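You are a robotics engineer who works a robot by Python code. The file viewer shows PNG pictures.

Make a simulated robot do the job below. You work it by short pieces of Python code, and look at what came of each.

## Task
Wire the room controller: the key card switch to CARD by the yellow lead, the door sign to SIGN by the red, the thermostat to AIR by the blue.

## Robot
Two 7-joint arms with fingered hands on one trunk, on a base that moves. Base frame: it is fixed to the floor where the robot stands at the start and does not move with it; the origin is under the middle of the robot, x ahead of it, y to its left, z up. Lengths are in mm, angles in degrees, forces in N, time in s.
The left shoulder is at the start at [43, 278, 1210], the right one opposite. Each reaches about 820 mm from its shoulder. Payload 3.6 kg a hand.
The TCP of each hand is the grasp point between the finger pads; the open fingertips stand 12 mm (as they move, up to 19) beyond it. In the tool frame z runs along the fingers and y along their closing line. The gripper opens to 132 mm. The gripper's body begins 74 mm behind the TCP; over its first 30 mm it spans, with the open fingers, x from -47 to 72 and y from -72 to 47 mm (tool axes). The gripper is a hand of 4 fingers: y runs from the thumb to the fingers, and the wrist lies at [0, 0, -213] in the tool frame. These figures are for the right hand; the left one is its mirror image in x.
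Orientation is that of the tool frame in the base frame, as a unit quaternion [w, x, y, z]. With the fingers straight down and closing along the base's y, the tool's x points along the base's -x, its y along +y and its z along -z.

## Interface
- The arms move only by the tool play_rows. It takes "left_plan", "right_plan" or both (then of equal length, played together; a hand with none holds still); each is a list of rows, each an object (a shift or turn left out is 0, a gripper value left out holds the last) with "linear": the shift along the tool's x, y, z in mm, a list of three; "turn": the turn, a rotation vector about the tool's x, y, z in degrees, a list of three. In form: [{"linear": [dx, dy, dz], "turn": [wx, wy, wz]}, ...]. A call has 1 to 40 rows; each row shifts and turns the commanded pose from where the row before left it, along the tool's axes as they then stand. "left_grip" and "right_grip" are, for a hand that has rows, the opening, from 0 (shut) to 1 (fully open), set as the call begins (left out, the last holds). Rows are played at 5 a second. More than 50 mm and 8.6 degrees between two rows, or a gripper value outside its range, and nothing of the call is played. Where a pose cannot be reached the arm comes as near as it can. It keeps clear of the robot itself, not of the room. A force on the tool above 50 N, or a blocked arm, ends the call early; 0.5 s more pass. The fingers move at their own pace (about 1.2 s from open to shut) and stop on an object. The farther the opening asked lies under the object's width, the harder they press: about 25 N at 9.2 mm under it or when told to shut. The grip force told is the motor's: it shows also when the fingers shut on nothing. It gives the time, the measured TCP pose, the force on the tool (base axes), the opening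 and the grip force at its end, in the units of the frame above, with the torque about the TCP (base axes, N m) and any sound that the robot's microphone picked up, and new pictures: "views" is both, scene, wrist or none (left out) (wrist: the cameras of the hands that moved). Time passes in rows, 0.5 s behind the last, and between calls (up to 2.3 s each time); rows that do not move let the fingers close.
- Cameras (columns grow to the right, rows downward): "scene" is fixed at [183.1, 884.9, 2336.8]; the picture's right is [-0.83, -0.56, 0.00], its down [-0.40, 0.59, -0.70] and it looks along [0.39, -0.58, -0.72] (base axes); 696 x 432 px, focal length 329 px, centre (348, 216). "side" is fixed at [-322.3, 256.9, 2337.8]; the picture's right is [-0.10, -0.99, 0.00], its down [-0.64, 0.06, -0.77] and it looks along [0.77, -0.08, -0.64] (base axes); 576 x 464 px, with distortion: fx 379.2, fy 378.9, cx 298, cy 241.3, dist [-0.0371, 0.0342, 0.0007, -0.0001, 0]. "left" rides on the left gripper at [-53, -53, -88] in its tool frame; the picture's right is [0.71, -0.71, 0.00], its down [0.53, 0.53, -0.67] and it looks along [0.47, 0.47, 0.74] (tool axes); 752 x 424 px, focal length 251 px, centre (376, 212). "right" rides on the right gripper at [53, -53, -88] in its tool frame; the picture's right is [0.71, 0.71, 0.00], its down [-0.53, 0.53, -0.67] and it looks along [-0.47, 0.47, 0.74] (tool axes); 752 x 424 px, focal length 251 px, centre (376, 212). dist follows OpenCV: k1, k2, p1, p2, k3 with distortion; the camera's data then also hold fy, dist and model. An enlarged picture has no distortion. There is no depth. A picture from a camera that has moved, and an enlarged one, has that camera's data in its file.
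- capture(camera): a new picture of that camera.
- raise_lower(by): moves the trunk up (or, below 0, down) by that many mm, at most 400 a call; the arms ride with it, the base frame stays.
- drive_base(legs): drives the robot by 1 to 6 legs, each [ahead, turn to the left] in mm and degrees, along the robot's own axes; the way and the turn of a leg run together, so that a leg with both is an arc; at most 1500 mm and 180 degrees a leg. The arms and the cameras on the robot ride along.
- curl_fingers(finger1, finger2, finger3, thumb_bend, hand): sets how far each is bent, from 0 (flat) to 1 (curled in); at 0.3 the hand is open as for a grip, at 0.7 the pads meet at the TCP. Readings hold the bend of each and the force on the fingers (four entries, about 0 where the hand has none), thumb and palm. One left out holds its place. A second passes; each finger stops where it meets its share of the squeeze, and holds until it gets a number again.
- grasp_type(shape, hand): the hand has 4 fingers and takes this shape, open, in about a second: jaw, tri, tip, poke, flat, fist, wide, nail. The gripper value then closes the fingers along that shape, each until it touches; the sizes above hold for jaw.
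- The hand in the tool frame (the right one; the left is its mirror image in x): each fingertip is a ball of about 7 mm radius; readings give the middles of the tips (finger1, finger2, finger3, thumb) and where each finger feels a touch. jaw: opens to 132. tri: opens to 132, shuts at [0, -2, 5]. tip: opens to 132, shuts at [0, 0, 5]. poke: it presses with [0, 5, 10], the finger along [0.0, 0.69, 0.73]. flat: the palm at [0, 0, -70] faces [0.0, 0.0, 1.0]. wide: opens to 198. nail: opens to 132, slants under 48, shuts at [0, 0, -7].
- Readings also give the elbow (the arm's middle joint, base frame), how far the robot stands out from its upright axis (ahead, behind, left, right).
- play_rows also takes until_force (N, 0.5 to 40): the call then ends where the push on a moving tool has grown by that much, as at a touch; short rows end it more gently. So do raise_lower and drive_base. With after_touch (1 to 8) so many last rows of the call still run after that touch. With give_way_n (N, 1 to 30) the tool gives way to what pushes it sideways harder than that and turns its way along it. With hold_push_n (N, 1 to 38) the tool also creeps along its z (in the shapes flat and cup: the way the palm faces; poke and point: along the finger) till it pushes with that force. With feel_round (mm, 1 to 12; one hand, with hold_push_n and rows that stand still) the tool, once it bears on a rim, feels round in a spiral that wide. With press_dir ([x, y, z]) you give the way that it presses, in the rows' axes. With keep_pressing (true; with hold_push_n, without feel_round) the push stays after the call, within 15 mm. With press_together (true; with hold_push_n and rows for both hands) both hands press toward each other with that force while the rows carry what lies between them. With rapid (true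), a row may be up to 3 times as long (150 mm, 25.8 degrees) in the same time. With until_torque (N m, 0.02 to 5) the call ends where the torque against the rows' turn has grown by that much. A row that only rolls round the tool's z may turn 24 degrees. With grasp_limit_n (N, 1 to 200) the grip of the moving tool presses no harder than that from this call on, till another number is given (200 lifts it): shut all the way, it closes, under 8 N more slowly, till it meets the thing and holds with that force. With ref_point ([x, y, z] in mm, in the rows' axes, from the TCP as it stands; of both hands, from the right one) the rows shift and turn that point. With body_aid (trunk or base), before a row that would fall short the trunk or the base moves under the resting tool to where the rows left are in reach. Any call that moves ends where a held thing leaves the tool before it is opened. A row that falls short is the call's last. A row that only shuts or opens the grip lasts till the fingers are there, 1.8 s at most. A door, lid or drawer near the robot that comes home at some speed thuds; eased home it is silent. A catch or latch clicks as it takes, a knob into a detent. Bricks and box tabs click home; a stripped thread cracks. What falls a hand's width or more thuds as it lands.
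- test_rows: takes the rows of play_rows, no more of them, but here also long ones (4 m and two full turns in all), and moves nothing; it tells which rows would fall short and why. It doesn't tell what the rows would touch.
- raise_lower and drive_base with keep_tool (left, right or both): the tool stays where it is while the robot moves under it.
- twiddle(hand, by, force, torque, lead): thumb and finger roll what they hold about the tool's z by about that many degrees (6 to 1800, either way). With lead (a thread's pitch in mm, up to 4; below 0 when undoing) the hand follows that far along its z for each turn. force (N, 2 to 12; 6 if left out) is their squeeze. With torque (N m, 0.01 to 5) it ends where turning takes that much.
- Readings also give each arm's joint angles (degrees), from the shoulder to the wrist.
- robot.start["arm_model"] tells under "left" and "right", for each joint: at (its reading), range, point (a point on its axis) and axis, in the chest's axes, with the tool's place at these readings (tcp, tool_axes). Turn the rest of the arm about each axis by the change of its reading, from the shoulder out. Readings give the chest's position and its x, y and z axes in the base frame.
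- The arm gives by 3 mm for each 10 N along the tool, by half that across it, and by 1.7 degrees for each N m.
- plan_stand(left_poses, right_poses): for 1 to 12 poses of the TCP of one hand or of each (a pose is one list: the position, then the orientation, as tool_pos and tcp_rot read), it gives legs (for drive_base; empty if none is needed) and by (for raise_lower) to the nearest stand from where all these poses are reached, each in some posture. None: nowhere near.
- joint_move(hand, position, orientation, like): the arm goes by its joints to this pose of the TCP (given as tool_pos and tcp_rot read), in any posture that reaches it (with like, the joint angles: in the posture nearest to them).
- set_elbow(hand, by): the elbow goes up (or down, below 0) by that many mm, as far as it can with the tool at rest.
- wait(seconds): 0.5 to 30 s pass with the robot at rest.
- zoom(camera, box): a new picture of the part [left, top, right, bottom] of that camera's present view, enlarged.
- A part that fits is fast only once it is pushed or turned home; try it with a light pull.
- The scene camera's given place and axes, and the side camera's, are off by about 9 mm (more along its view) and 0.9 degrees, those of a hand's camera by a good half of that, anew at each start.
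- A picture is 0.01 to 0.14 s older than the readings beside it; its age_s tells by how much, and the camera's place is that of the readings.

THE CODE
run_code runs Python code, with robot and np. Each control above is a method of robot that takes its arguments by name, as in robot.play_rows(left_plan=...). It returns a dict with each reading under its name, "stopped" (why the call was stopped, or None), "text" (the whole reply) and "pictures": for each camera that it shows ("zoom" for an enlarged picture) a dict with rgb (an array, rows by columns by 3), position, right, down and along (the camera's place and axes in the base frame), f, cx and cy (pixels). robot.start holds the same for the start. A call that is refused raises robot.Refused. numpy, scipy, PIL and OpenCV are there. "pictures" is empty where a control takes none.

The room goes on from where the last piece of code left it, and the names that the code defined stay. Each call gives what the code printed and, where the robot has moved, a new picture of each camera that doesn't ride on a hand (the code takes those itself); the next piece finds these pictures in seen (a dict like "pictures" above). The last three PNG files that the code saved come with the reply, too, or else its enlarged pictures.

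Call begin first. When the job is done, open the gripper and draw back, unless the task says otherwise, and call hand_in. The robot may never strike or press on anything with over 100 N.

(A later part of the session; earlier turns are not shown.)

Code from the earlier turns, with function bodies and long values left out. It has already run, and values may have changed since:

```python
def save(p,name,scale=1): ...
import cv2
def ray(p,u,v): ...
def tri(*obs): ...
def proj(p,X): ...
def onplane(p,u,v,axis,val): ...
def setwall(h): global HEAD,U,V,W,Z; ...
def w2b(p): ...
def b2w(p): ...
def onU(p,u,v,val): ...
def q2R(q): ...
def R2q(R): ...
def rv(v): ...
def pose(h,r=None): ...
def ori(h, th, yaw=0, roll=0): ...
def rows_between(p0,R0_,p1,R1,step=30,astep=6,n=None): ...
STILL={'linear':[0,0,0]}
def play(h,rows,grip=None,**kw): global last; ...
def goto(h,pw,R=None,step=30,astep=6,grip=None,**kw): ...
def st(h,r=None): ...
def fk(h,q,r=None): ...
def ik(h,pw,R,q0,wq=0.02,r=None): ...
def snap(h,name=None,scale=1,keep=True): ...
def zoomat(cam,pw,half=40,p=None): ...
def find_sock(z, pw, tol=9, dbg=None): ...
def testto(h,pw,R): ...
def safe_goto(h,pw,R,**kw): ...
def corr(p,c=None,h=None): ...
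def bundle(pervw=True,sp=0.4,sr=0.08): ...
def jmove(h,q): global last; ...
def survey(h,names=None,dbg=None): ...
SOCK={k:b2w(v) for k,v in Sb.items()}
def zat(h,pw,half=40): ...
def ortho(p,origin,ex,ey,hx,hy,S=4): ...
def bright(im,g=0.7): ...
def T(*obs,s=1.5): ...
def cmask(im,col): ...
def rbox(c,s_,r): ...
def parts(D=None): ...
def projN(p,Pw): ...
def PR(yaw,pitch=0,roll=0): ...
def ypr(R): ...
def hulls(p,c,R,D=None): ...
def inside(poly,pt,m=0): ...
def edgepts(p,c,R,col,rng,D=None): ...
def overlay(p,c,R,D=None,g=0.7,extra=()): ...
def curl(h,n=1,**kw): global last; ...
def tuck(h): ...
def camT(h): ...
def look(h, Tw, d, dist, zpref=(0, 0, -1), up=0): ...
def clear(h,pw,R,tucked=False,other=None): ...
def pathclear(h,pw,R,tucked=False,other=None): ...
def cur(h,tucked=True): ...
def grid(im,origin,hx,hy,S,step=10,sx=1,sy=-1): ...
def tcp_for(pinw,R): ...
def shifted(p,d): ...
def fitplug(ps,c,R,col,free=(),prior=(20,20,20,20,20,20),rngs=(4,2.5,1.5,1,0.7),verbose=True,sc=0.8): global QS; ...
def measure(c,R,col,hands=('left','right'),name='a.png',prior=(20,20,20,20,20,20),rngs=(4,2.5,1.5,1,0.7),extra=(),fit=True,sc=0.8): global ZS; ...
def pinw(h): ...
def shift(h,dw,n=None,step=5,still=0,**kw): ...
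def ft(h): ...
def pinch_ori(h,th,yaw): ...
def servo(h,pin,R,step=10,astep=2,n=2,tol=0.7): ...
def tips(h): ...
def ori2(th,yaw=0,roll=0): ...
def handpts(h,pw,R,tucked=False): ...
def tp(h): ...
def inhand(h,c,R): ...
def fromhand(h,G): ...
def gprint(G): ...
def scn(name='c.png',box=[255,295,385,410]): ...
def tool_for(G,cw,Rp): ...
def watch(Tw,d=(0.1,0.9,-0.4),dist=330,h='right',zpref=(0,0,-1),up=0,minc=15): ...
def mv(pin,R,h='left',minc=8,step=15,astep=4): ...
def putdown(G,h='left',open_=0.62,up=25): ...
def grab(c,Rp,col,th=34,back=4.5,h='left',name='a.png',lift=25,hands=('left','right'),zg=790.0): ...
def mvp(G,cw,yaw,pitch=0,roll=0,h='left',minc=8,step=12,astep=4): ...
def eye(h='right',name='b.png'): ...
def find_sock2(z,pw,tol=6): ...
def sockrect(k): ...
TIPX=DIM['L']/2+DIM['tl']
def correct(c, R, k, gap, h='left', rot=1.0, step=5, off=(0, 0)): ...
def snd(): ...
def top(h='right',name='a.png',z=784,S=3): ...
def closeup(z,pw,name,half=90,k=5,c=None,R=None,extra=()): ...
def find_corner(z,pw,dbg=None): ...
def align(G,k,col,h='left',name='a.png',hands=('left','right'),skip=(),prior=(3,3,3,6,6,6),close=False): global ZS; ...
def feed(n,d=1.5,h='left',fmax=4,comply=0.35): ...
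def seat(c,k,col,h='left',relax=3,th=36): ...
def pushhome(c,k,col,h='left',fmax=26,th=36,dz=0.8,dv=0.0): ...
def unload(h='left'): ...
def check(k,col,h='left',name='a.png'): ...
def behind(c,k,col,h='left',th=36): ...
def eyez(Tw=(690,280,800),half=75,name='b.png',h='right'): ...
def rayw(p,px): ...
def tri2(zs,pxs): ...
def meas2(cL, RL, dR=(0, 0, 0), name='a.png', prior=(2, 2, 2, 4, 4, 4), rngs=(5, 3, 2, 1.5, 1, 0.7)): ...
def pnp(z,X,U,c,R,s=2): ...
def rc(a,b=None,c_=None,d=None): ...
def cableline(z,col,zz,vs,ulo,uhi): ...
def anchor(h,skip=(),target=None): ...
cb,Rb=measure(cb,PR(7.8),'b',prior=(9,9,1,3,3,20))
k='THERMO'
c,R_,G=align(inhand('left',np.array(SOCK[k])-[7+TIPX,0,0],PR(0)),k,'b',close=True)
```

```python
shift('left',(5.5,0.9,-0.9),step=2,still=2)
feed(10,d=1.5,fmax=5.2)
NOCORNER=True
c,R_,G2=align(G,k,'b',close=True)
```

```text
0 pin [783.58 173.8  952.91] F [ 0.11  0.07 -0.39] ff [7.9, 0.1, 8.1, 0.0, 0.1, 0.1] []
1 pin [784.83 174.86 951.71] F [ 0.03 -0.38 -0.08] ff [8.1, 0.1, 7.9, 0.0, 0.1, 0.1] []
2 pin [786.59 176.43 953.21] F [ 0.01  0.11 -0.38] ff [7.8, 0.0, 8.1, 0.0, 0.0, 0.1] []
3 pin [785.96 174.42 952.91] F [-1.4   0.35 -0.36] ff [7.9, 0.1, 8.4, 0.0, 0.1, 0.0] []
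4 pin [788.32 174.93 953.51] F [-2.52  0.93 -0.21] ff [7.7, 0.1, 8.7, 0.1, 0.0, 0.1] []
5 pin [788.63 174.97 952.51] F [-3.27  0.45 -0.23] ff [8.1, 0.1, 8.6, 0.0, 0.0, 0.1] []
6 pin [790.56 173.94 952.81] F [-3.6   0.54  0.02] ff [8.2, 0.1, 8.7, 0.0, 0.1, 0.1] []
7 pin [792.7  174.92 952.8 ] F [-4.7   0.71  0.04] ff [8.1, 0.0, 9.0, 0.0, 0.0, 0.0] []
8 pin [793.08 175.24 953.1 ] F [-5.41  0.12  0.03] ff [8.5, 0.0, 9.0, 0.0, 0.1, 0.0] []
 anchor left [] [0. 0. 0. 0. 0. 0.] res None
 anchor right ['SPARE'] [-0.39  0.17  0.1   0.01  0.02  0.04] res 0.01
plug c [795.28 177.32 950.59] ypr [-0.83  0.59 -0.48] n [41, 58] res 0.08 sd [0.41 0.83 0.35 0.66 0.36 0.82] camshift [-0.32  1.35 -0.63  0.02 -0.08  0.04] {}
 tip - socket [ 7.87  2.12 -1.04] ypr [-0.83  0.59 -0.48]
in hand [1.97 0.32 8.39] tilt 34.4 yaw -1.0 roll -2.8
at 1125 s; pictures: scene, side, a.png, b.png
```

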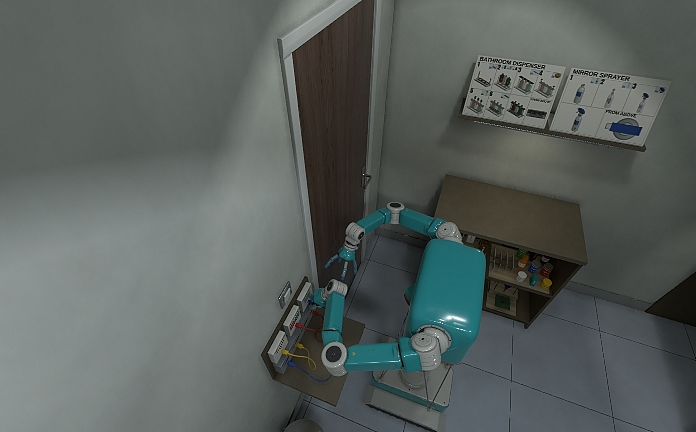

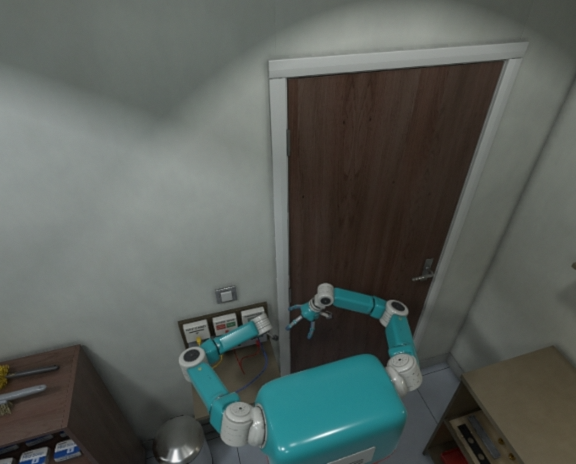

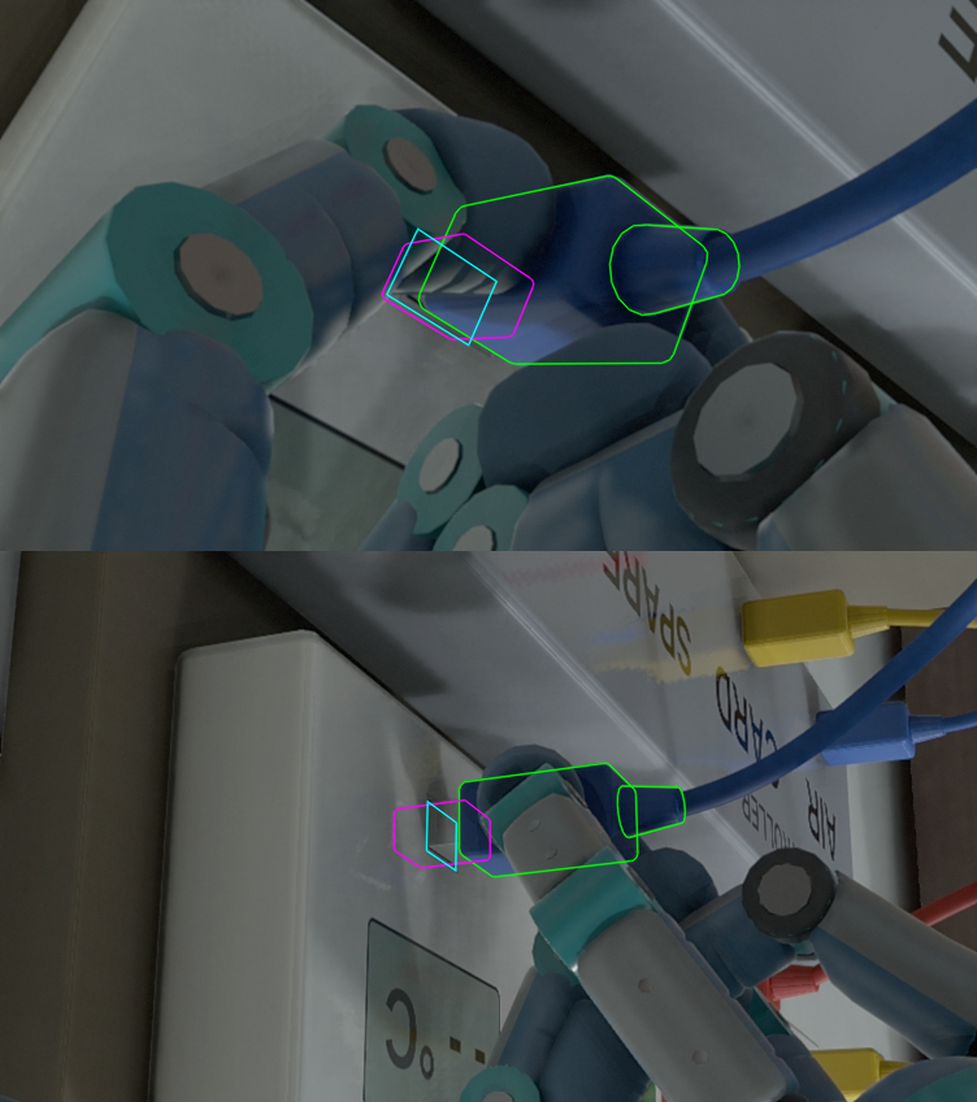

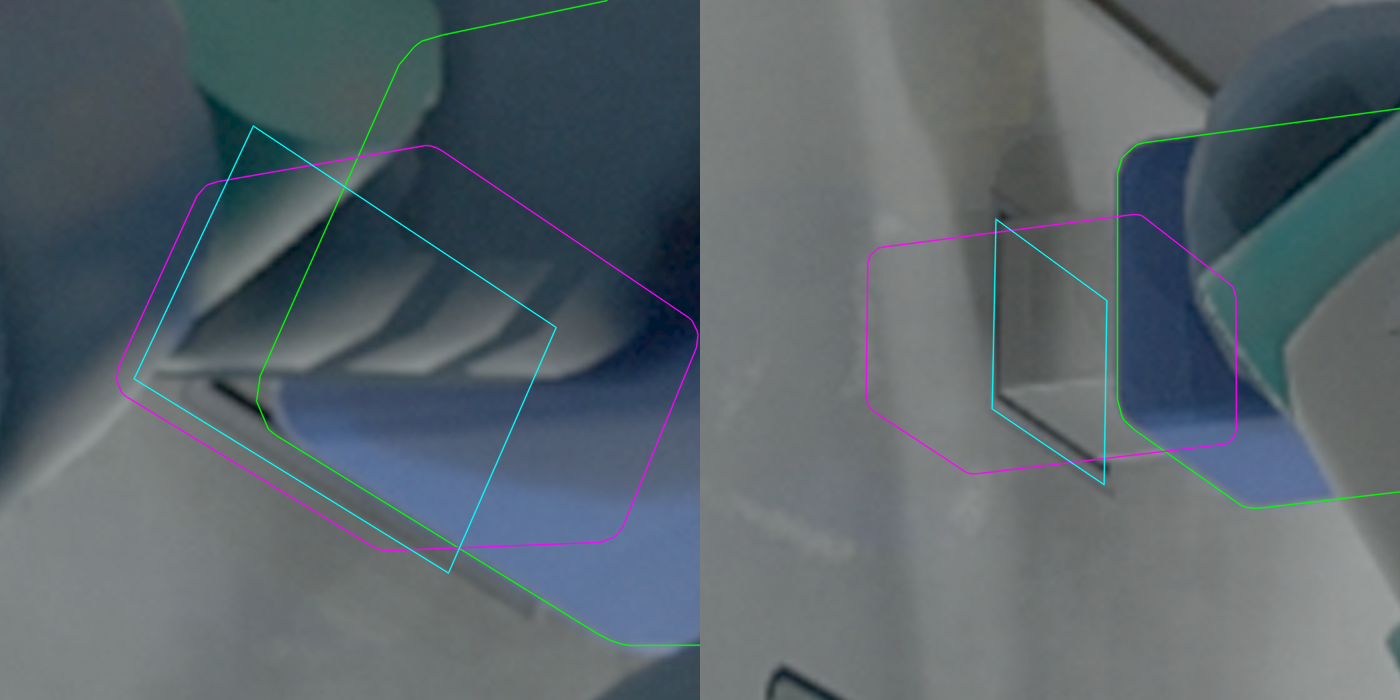

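```python
c,R_,G2=behind(c-[0.2,0,0],k,'b')
tp('left')
```

```text
pin [770.86 175.93 952.87] want [770.9  174.81 953.6 ]
 anchor left ['SPARE'] [ 0.29 -1.09 -0.79 -0.06 -0.   -0.04] res 0.03
 anchor right [] [0. 0. 0. 0. 0. 0.] res None
plug c [796.28 175.23 949.86] ypr [-0.39  1.46 -0.26] n [51, 75] res 0.04 sd [0.68 0.45 0.31 0.48 0.32 0.68] camshift [-0.    0.02 -0.03 -0.07 -0.19  0.68] {}
 tip - socket [ 8.87  0.24 -1.36] ypr [-0.39  1.46 -0.26]
in hand [-0.6  18.74 22.44] tilt 34.7 yaw -0.2 roll -0.2
pin [770.86 175.93 952.87] F [ 0.01  0.14 -0.28] f1 [-19.8, 0.2, 5.1] f3 [20.6, 0.0, 5.5] ff [0.0, 0.0, 0.1, 0.0, 0.0, 0.0] None
at 1130 s; pictures: scene, side, a.png
```

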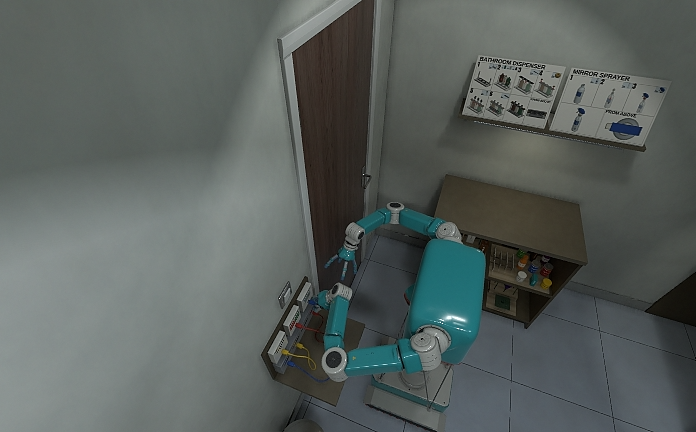

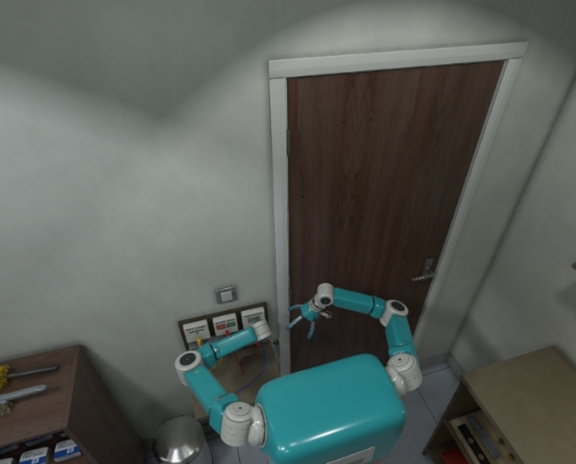

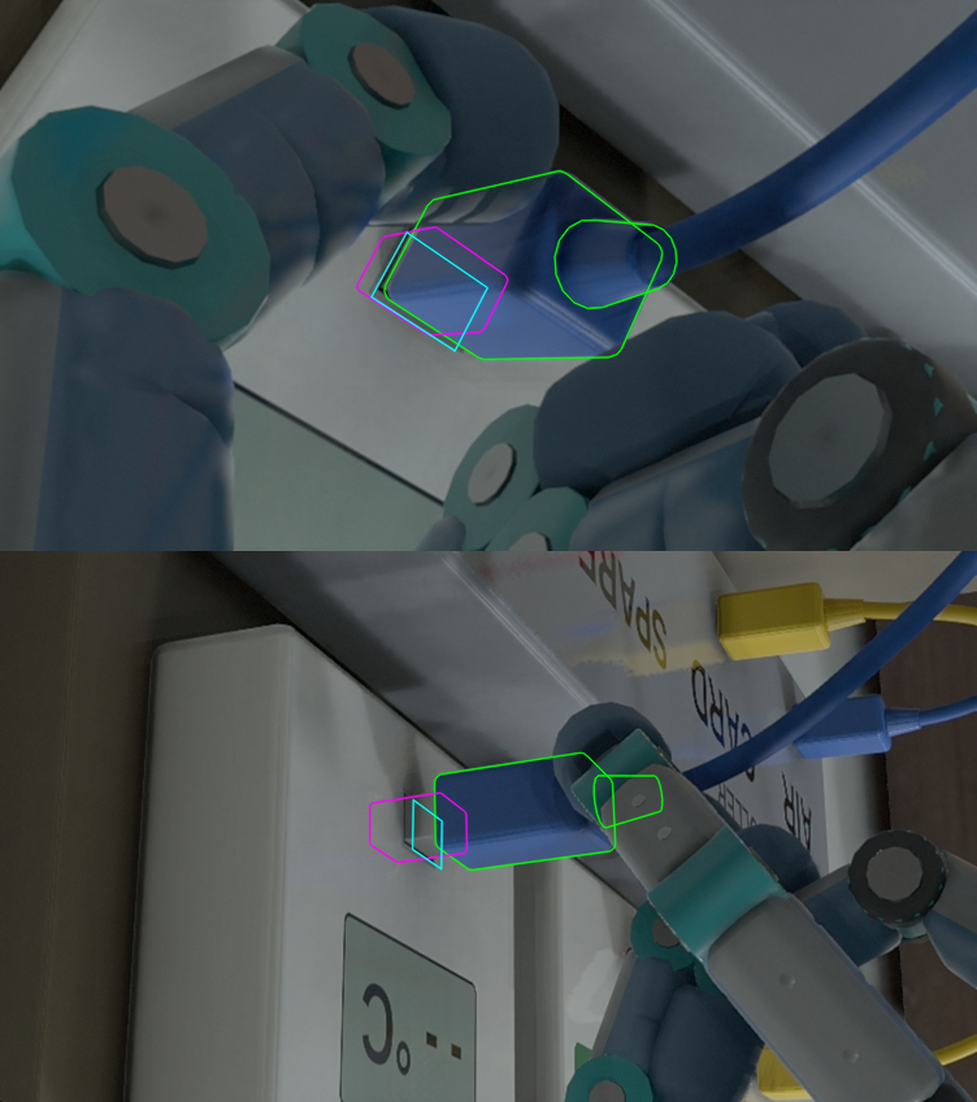

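```python
ok=pushhome(np.array([795.2,175,951.]),k,'b',fmax=26,dv=0.3,dz=0.0); print(ok)
if ok:
    unload(); tp('left'); _=check(k,'b')
```

```text
pin [769.67 174.65 951.17] F [0.7  0.06 0.12] f1 [-8.0, -0.1, 4.9] f3 [7.9, -0.2, 5.5] ff [4.1, 0.1, 4.3, 0.0, 0.1, 0.0] [[-3.3, 0.7, 5.2], None, [2.5, 1.0, 5.2], None]
0 pin [771.   175.18 951.96] F [-1.47 -0.03 -0.16] ff [4.4, 0.0, 4.7, 0.1, 0.0, 0.0] []
1 pin [771.23 175.33 951.96] F [-3.73 -0.41 -0.27] ff [4.7, 0.0, 4.9, 0.0, 0.0, 0.0] []
2 pin [772.47 173.95 951.16] F [-4.61  0.21 -0.17] ff [4.8, 0.1, 5.2, 0.1, 0.0, 0.1] []
3 pin [773.98 174.85 950.95] F [-6.28 -0.48 -0.31] ff [5.2, 0.0, 5.2, 0.0, 0.0, 0.0] []
4 pin [772.97 173.94 951.45] F [-7.82  0.14 -0.08] ff [5.3, 0.0, 5.9, 0.1, 0.0, 0.0] []
5 pin [774.08 173.39 951.95] F [-9.13  0.1   0.14] ff [5.6, 0.0, 6.2, 0.1, 0.1, 0.0] []
6 pin [775.5  174.31 951.25] F [-10.18  -0.3   -0.07] ff [5.5, 0.0, 7.0, 0.0, 0.0, 0.1] []
7 pin [775.99 174.2  950.94] F [-11.9    0.09  -0.38] ff [6.2, 0.0, 8.8, 0.1, 0.0, 0.1] []
8 pin [777.79 173.53 950.55] F [-10.21  -0.03   0.12] ff [5.9, 0.0, 7.8, 0.1, 0.0, 0.0] []
9 pin [779.2  173.41 950.75] F [-10.39   0.37   0.42] ff [6.0, 0.0, 8.3, 0.0, 0.0, 0.0] ['heard: snap']
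pin [779.2  173.41 950.75] F [-10.39   0.37   0.42] f1 [-7.6, -0.1, 4.2] f3 [6.6, 0.2, 4.0] ff [6.0, 0.0, 8.3, 0.0, 0.0, 0.0] [[-3.8, 1.0, 4.0], None, [4.0, 1.8, 5.6], None]
True
unloaded [-2.46 -0.21 -0.07]
pin [774.89 176.6  952.07] F [0.12 0.32 0.01] f1 [-22.9, -0.3, 4.6] f3 [21.5, 0.5, 4.9] ff [0.0, 0.0, 0.0, 0.0, 0.0, 0.0] None
 anchor left ['SPARE'] [ 0.14 -0.45 -0.32 -0.02 -0.   -0.02] res 0.01
 anchor right [] [0. 0. 0. 0. 0. 0.] res None
plug c [802.13 174.68 951.27] ypr [ 0.43 -0.43 -0.01] n [39, 78] res 0.04 sd [0.67 0.43 0.29 0.45 0.31 0.91] camshift [-0.02  0.03 -0.06  0.15 -0.64  1.23] {}
 tip - socket [14.72  0.08 -0.84] ypr [ 0.43 -0.43 -0.01]
in hand [-1.82 21.51 21.73] tilt 36.6 yaw 0.6 roll 0.0
at 1152 s; pictures: scene, side, a.png
```

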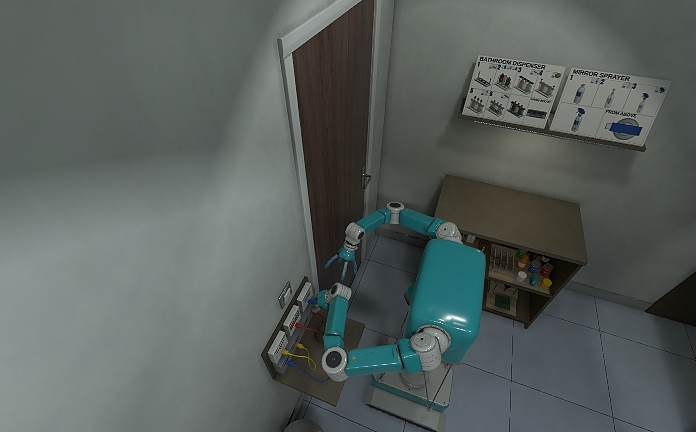

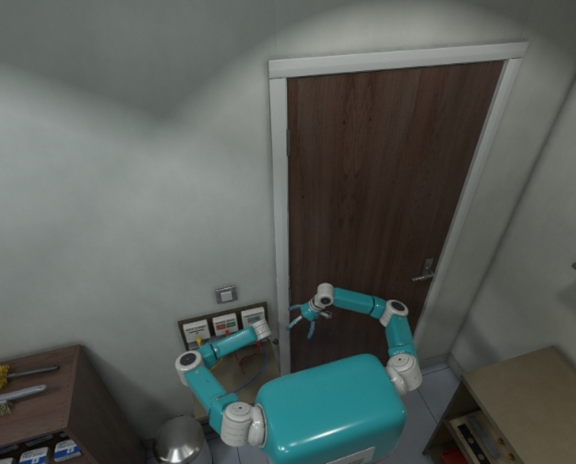

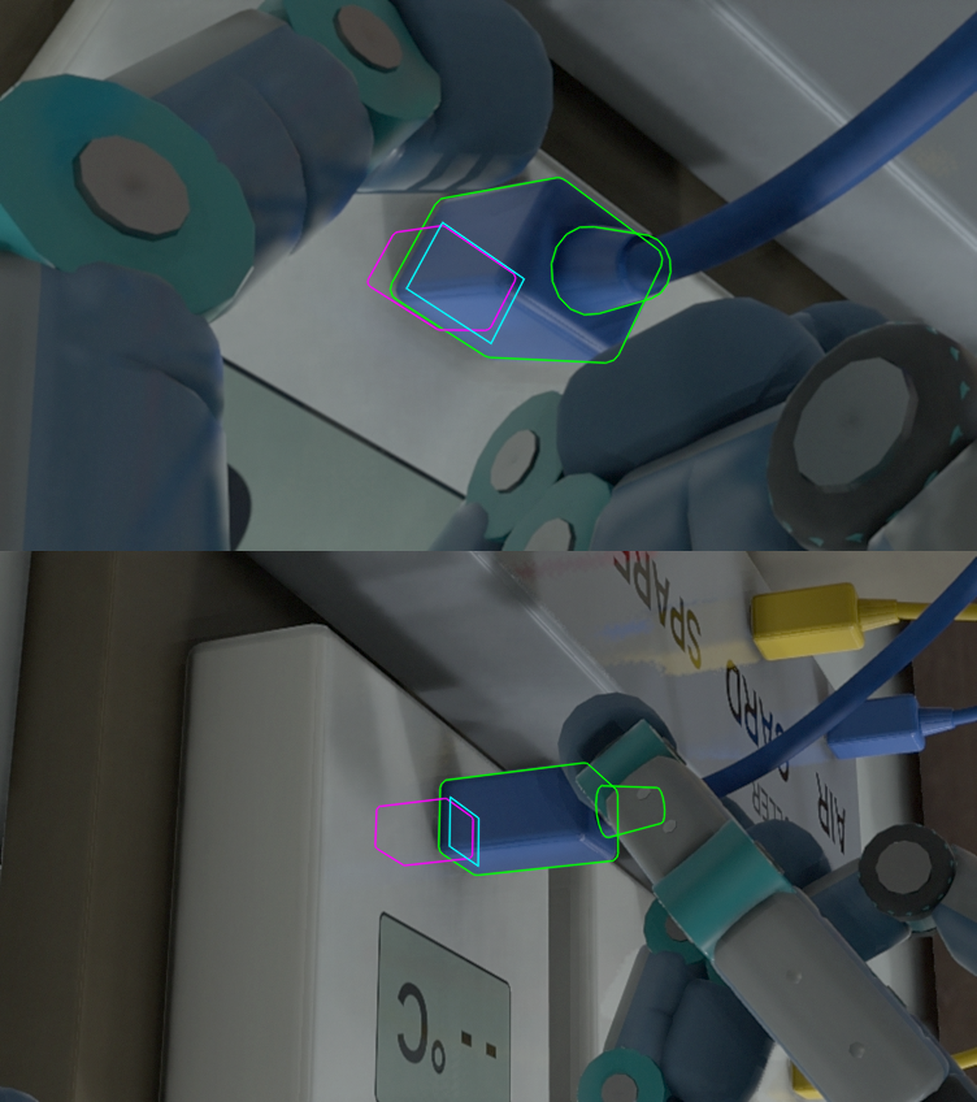

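```python
shift('left',(-10,0,30),step=6); shift('left',(-50,0,40),step=15)
mv([640,330,1080],ori2(45,-25),step=15)
last=robot.wait(seconds=10); print(snd())
watch((790,260,900),d=(0.22,0.92,-0.3),dist=410)
play('right',[STILL]*2)
eyez((770,290,900),75,'a.png')
COL={'SIGN':'r','DOOR':'r','CARD':'y','KEY':'y','AIR':'b','THERMO':'b'}
p=corr(snap('right',keep=False)); tiles=[]
for kk in ('KEY','DOOR','THERMO','AIR','CARD','SIGN'):
    z=zoomat('right',SOCK[kk]-np.array([12,0,0]),36,p); z=corr(z); uv=proj(z,w2b(SOCK[kk]-np.array([12,0,0])))
    dep=(w2b(SOCK[kk])-z['position'])@z['along']; s=int(30*z['f']/dep)
    im=cv2.getRectSubPix(z['rgb'],(2*s,int(1.5*s)),(float(uv[0]),float(uv[1]))); im=bright(np.rot90(cv2.resize(im,(480,360),interpolation=cv2.INTER_CUBIC),2),0.7).copy()
    cv2.putText(im,kk,(8,25),0,0.8,(255,255,0),2); tiles.append(im)
save(np.vstack([np.hstack(tiles[:3]),np.hstack(tiles[3:])]),'b.png'); scn('c.png',[255,270,385,400])
```

```text
{'other': 56, 'dev': 91, 'board': 114} left t 1158.5 w [ 636.78  329.42 1084.1 ] z [ 0.64 -0.3  -0.71] x [ 0.42  0.91 -0.  ] F [ 0.37 -0.18  0.4 ] J [ 51.  99. -44. 144.  67. -48.  49.] elb [ 331.  627. 1269.]
[]
watch [723.23  -4.39 984.79] {'frame': 39, 'wall': 54, 'board': 84}
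right t 1170.0 w [724.07  -5.3  985.5 ] z [ 0.12  0.49 -0.86] x [-0.83 -0.42 -0.36] F [0.14 0.12 0.26] J [ 64.  39. -52.  99.  79. -72. -55.] elb [ 554. -354. 1116.]
at 1171 s; pictures: scene, side, a.png, b.png, c.png
```

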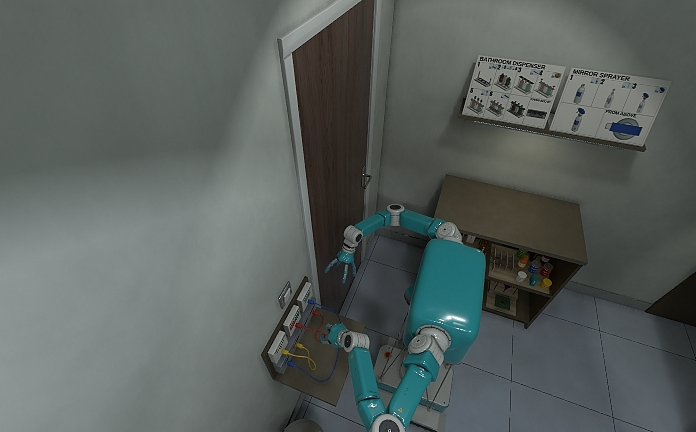

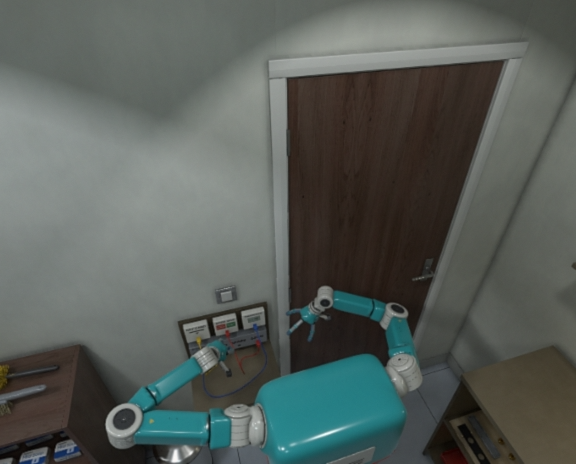

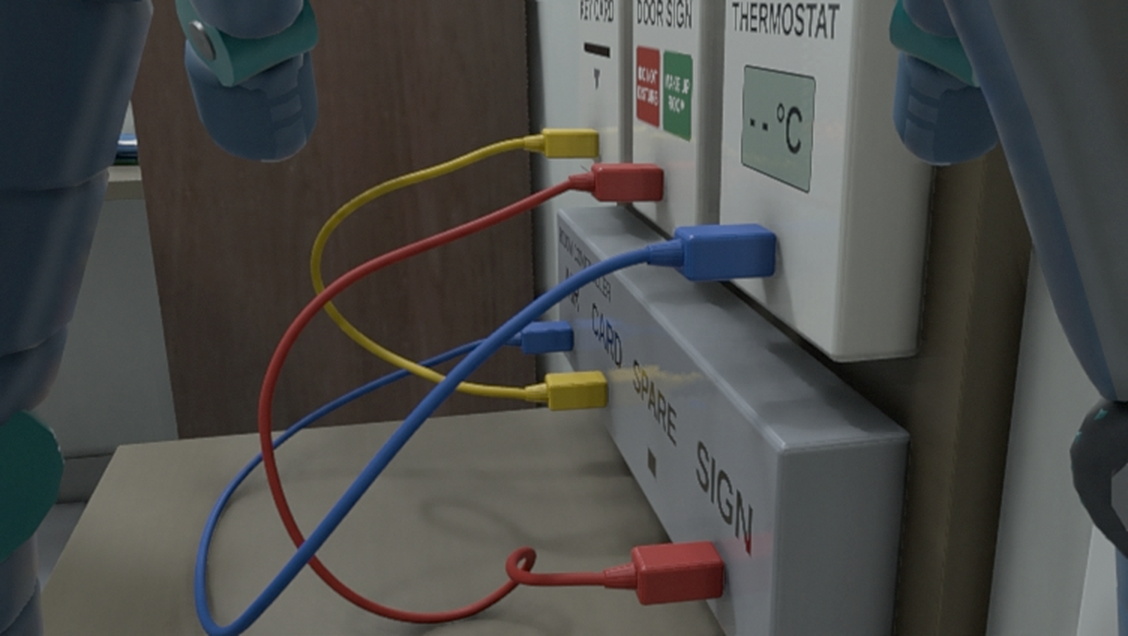

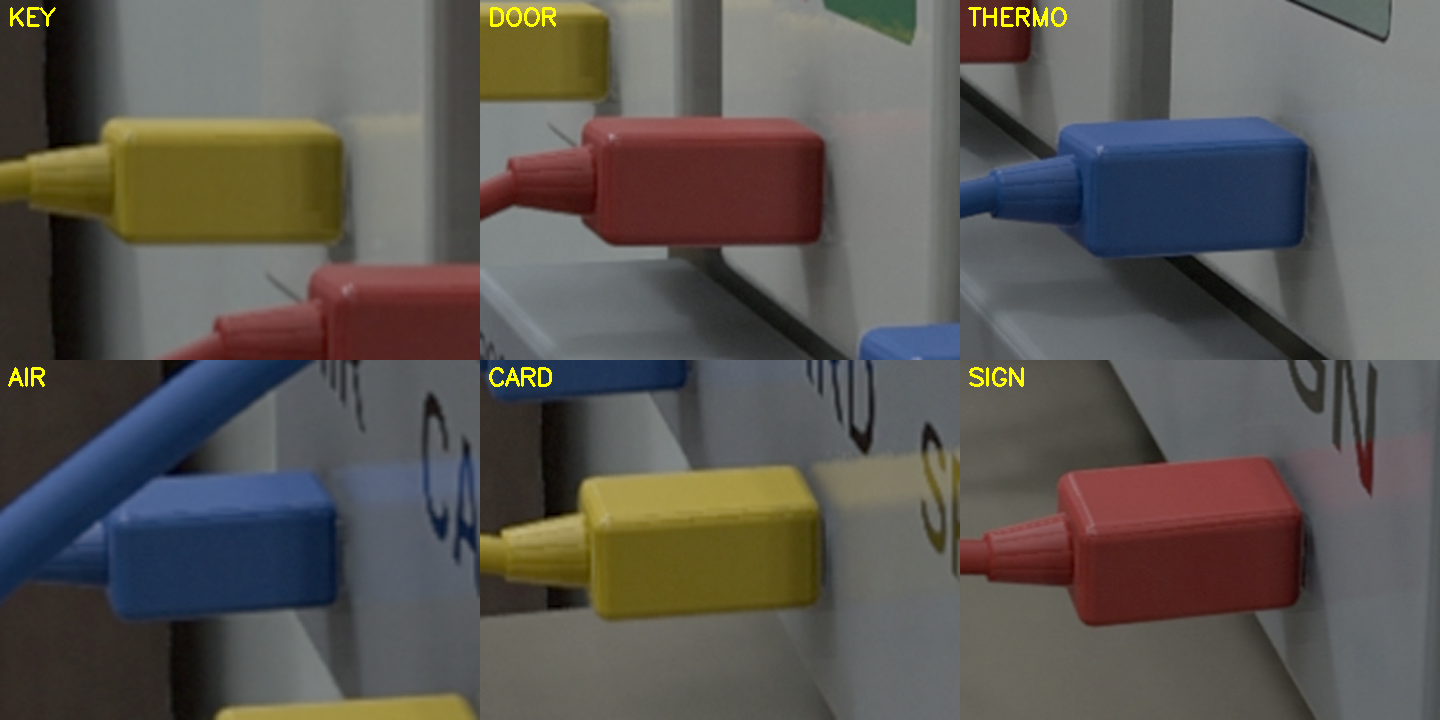

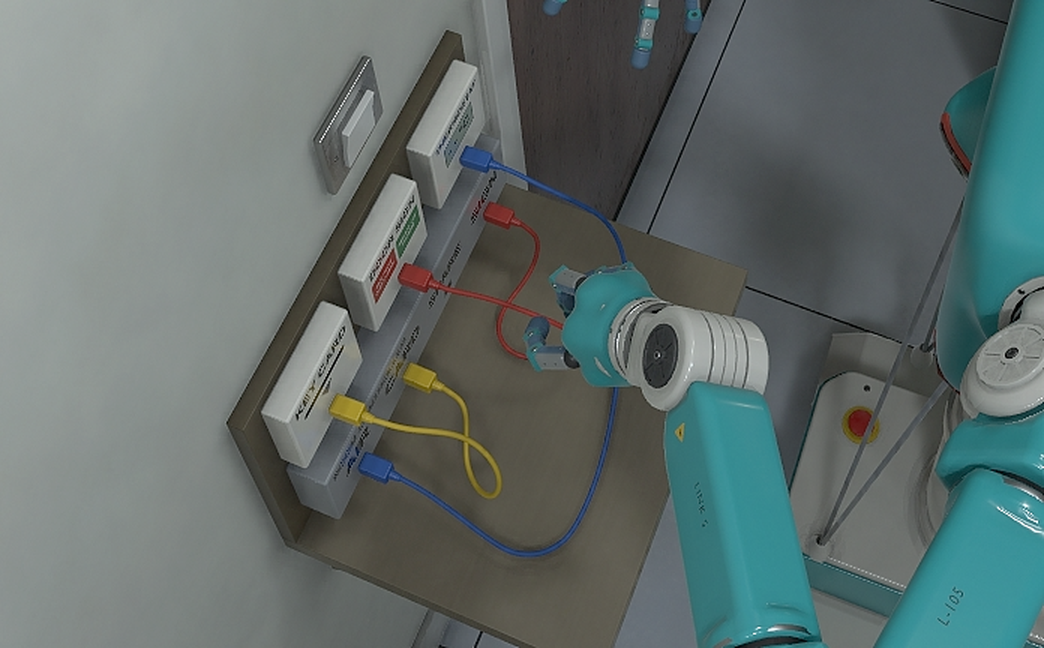

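```python
p,R=pose('right'); print(pathclear('right',[630,-130,1020],R,False,cur('left')))
safe_goto('right',[630,-130,1020],R,step=15); st('right')
curl('left',1,finger1=0.4,finger3=0.4)
curl('left',2,finger2=0.3); curl('left',2,thumb_bend=0.3)
play('left',[STILL]*5,grip=1.0); print(last['left_fingertips'],last['left_gripper_width'],last['right_gripper_width'],last['left_finger forces'])
last=robot.drive_base(legs=[[-170,0]]); print(last['stopped'],last['robot x, y, heading'],snd())
last=robot.wait(seconds=5); st('left'); st('right'); print(snd())
scn('c.png',[255,270,385,400])
save(bright(robot.zoom(camera='side',box=[160,290,300,410])['pictures']['zoom']['rgb'],0.8),'a.png',1.8)
```

```text
{'frame': 40, 'wall': 55, 'board': 84}
right t 1173.3 w [ 632.27 -129.15 1019.9 ] z [ 0.12  0.49 -0.86] x [-0.83 -0.42 -0.36] F [0.43 0.11 0.  ] J [ 50.  66. -40. 126.  90. -72. -55.] elb [ 466. -479. 1145.]
[[-72.8, 0.6, 4.9], [-0.1, 73.4, 5.2], [72.7, 0.1, 5.4], [-0.2, -72.8, 4.4]] 131.3 131.2 [0.0, 0.0, 0.0, 0.1, 0.0, 0.0]
None [57.8, 58.9, 12.8] []
left t 1187.6 w [ 470.04  328.65 1083.3 ] z [ 0.64 -0.3  -0.71] x [0.42 0.91 0.  ] F [ 0.   -0.04 -0.01] J [ 51.  99. -44. 144.  67. -48.  49.] elb [ 162.  626. 1269.]
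right t 1187.6 w [ 464.83 -132.24 1020.1 ] z [ 0.12  0.49 -0.86] x [-0.83 -0.42 -0.36] F [-0.03  0.03  0.03] J [ 50.  66. -40. 126.  90. -72. -55.] elb [ 301. -484. 1148.]
[]
at 1188 s; pictures: scene, side, c.png, a.png
```

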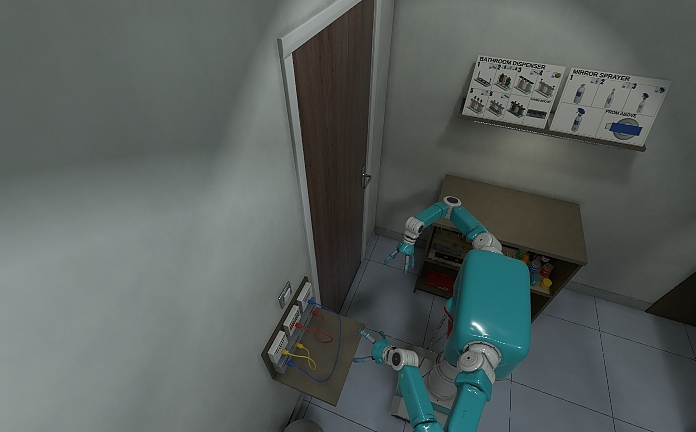

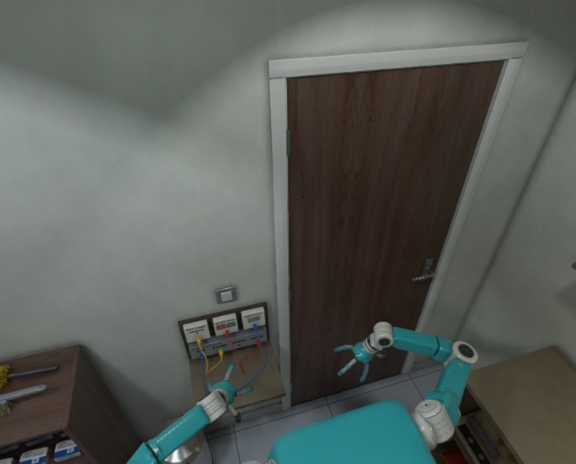

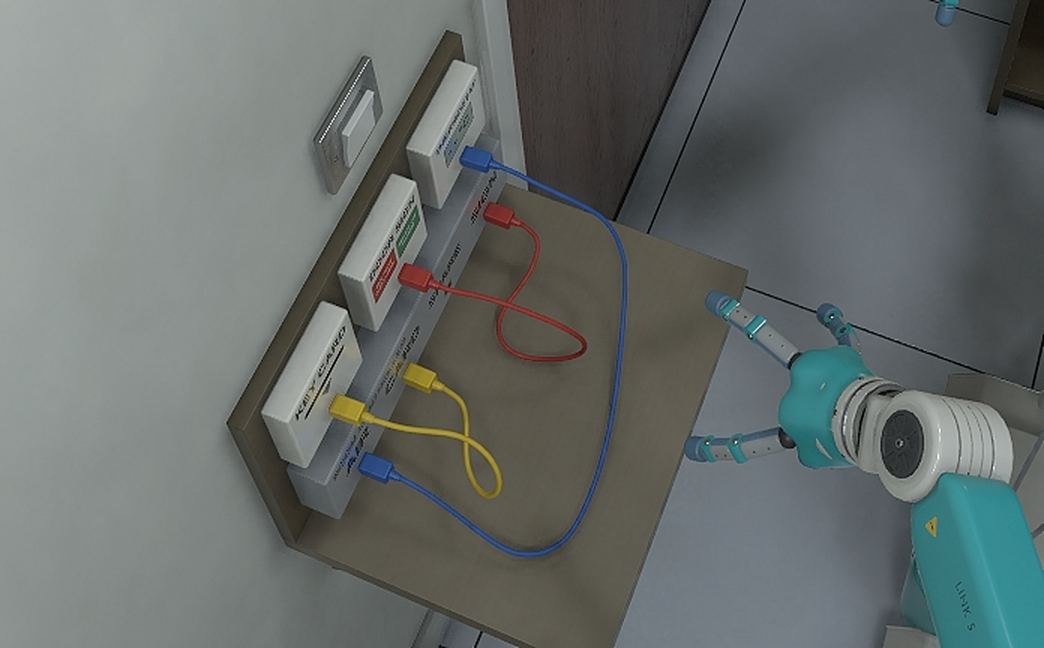

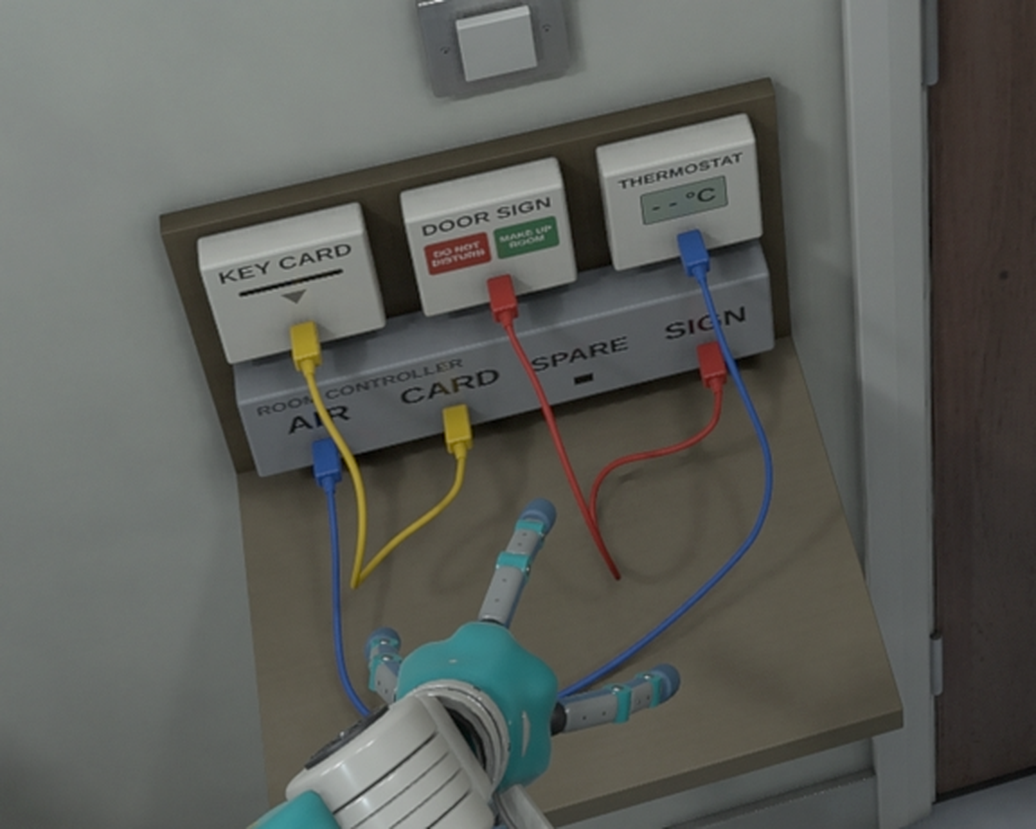

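Request:
hand_in()

```text
Handed in.
```

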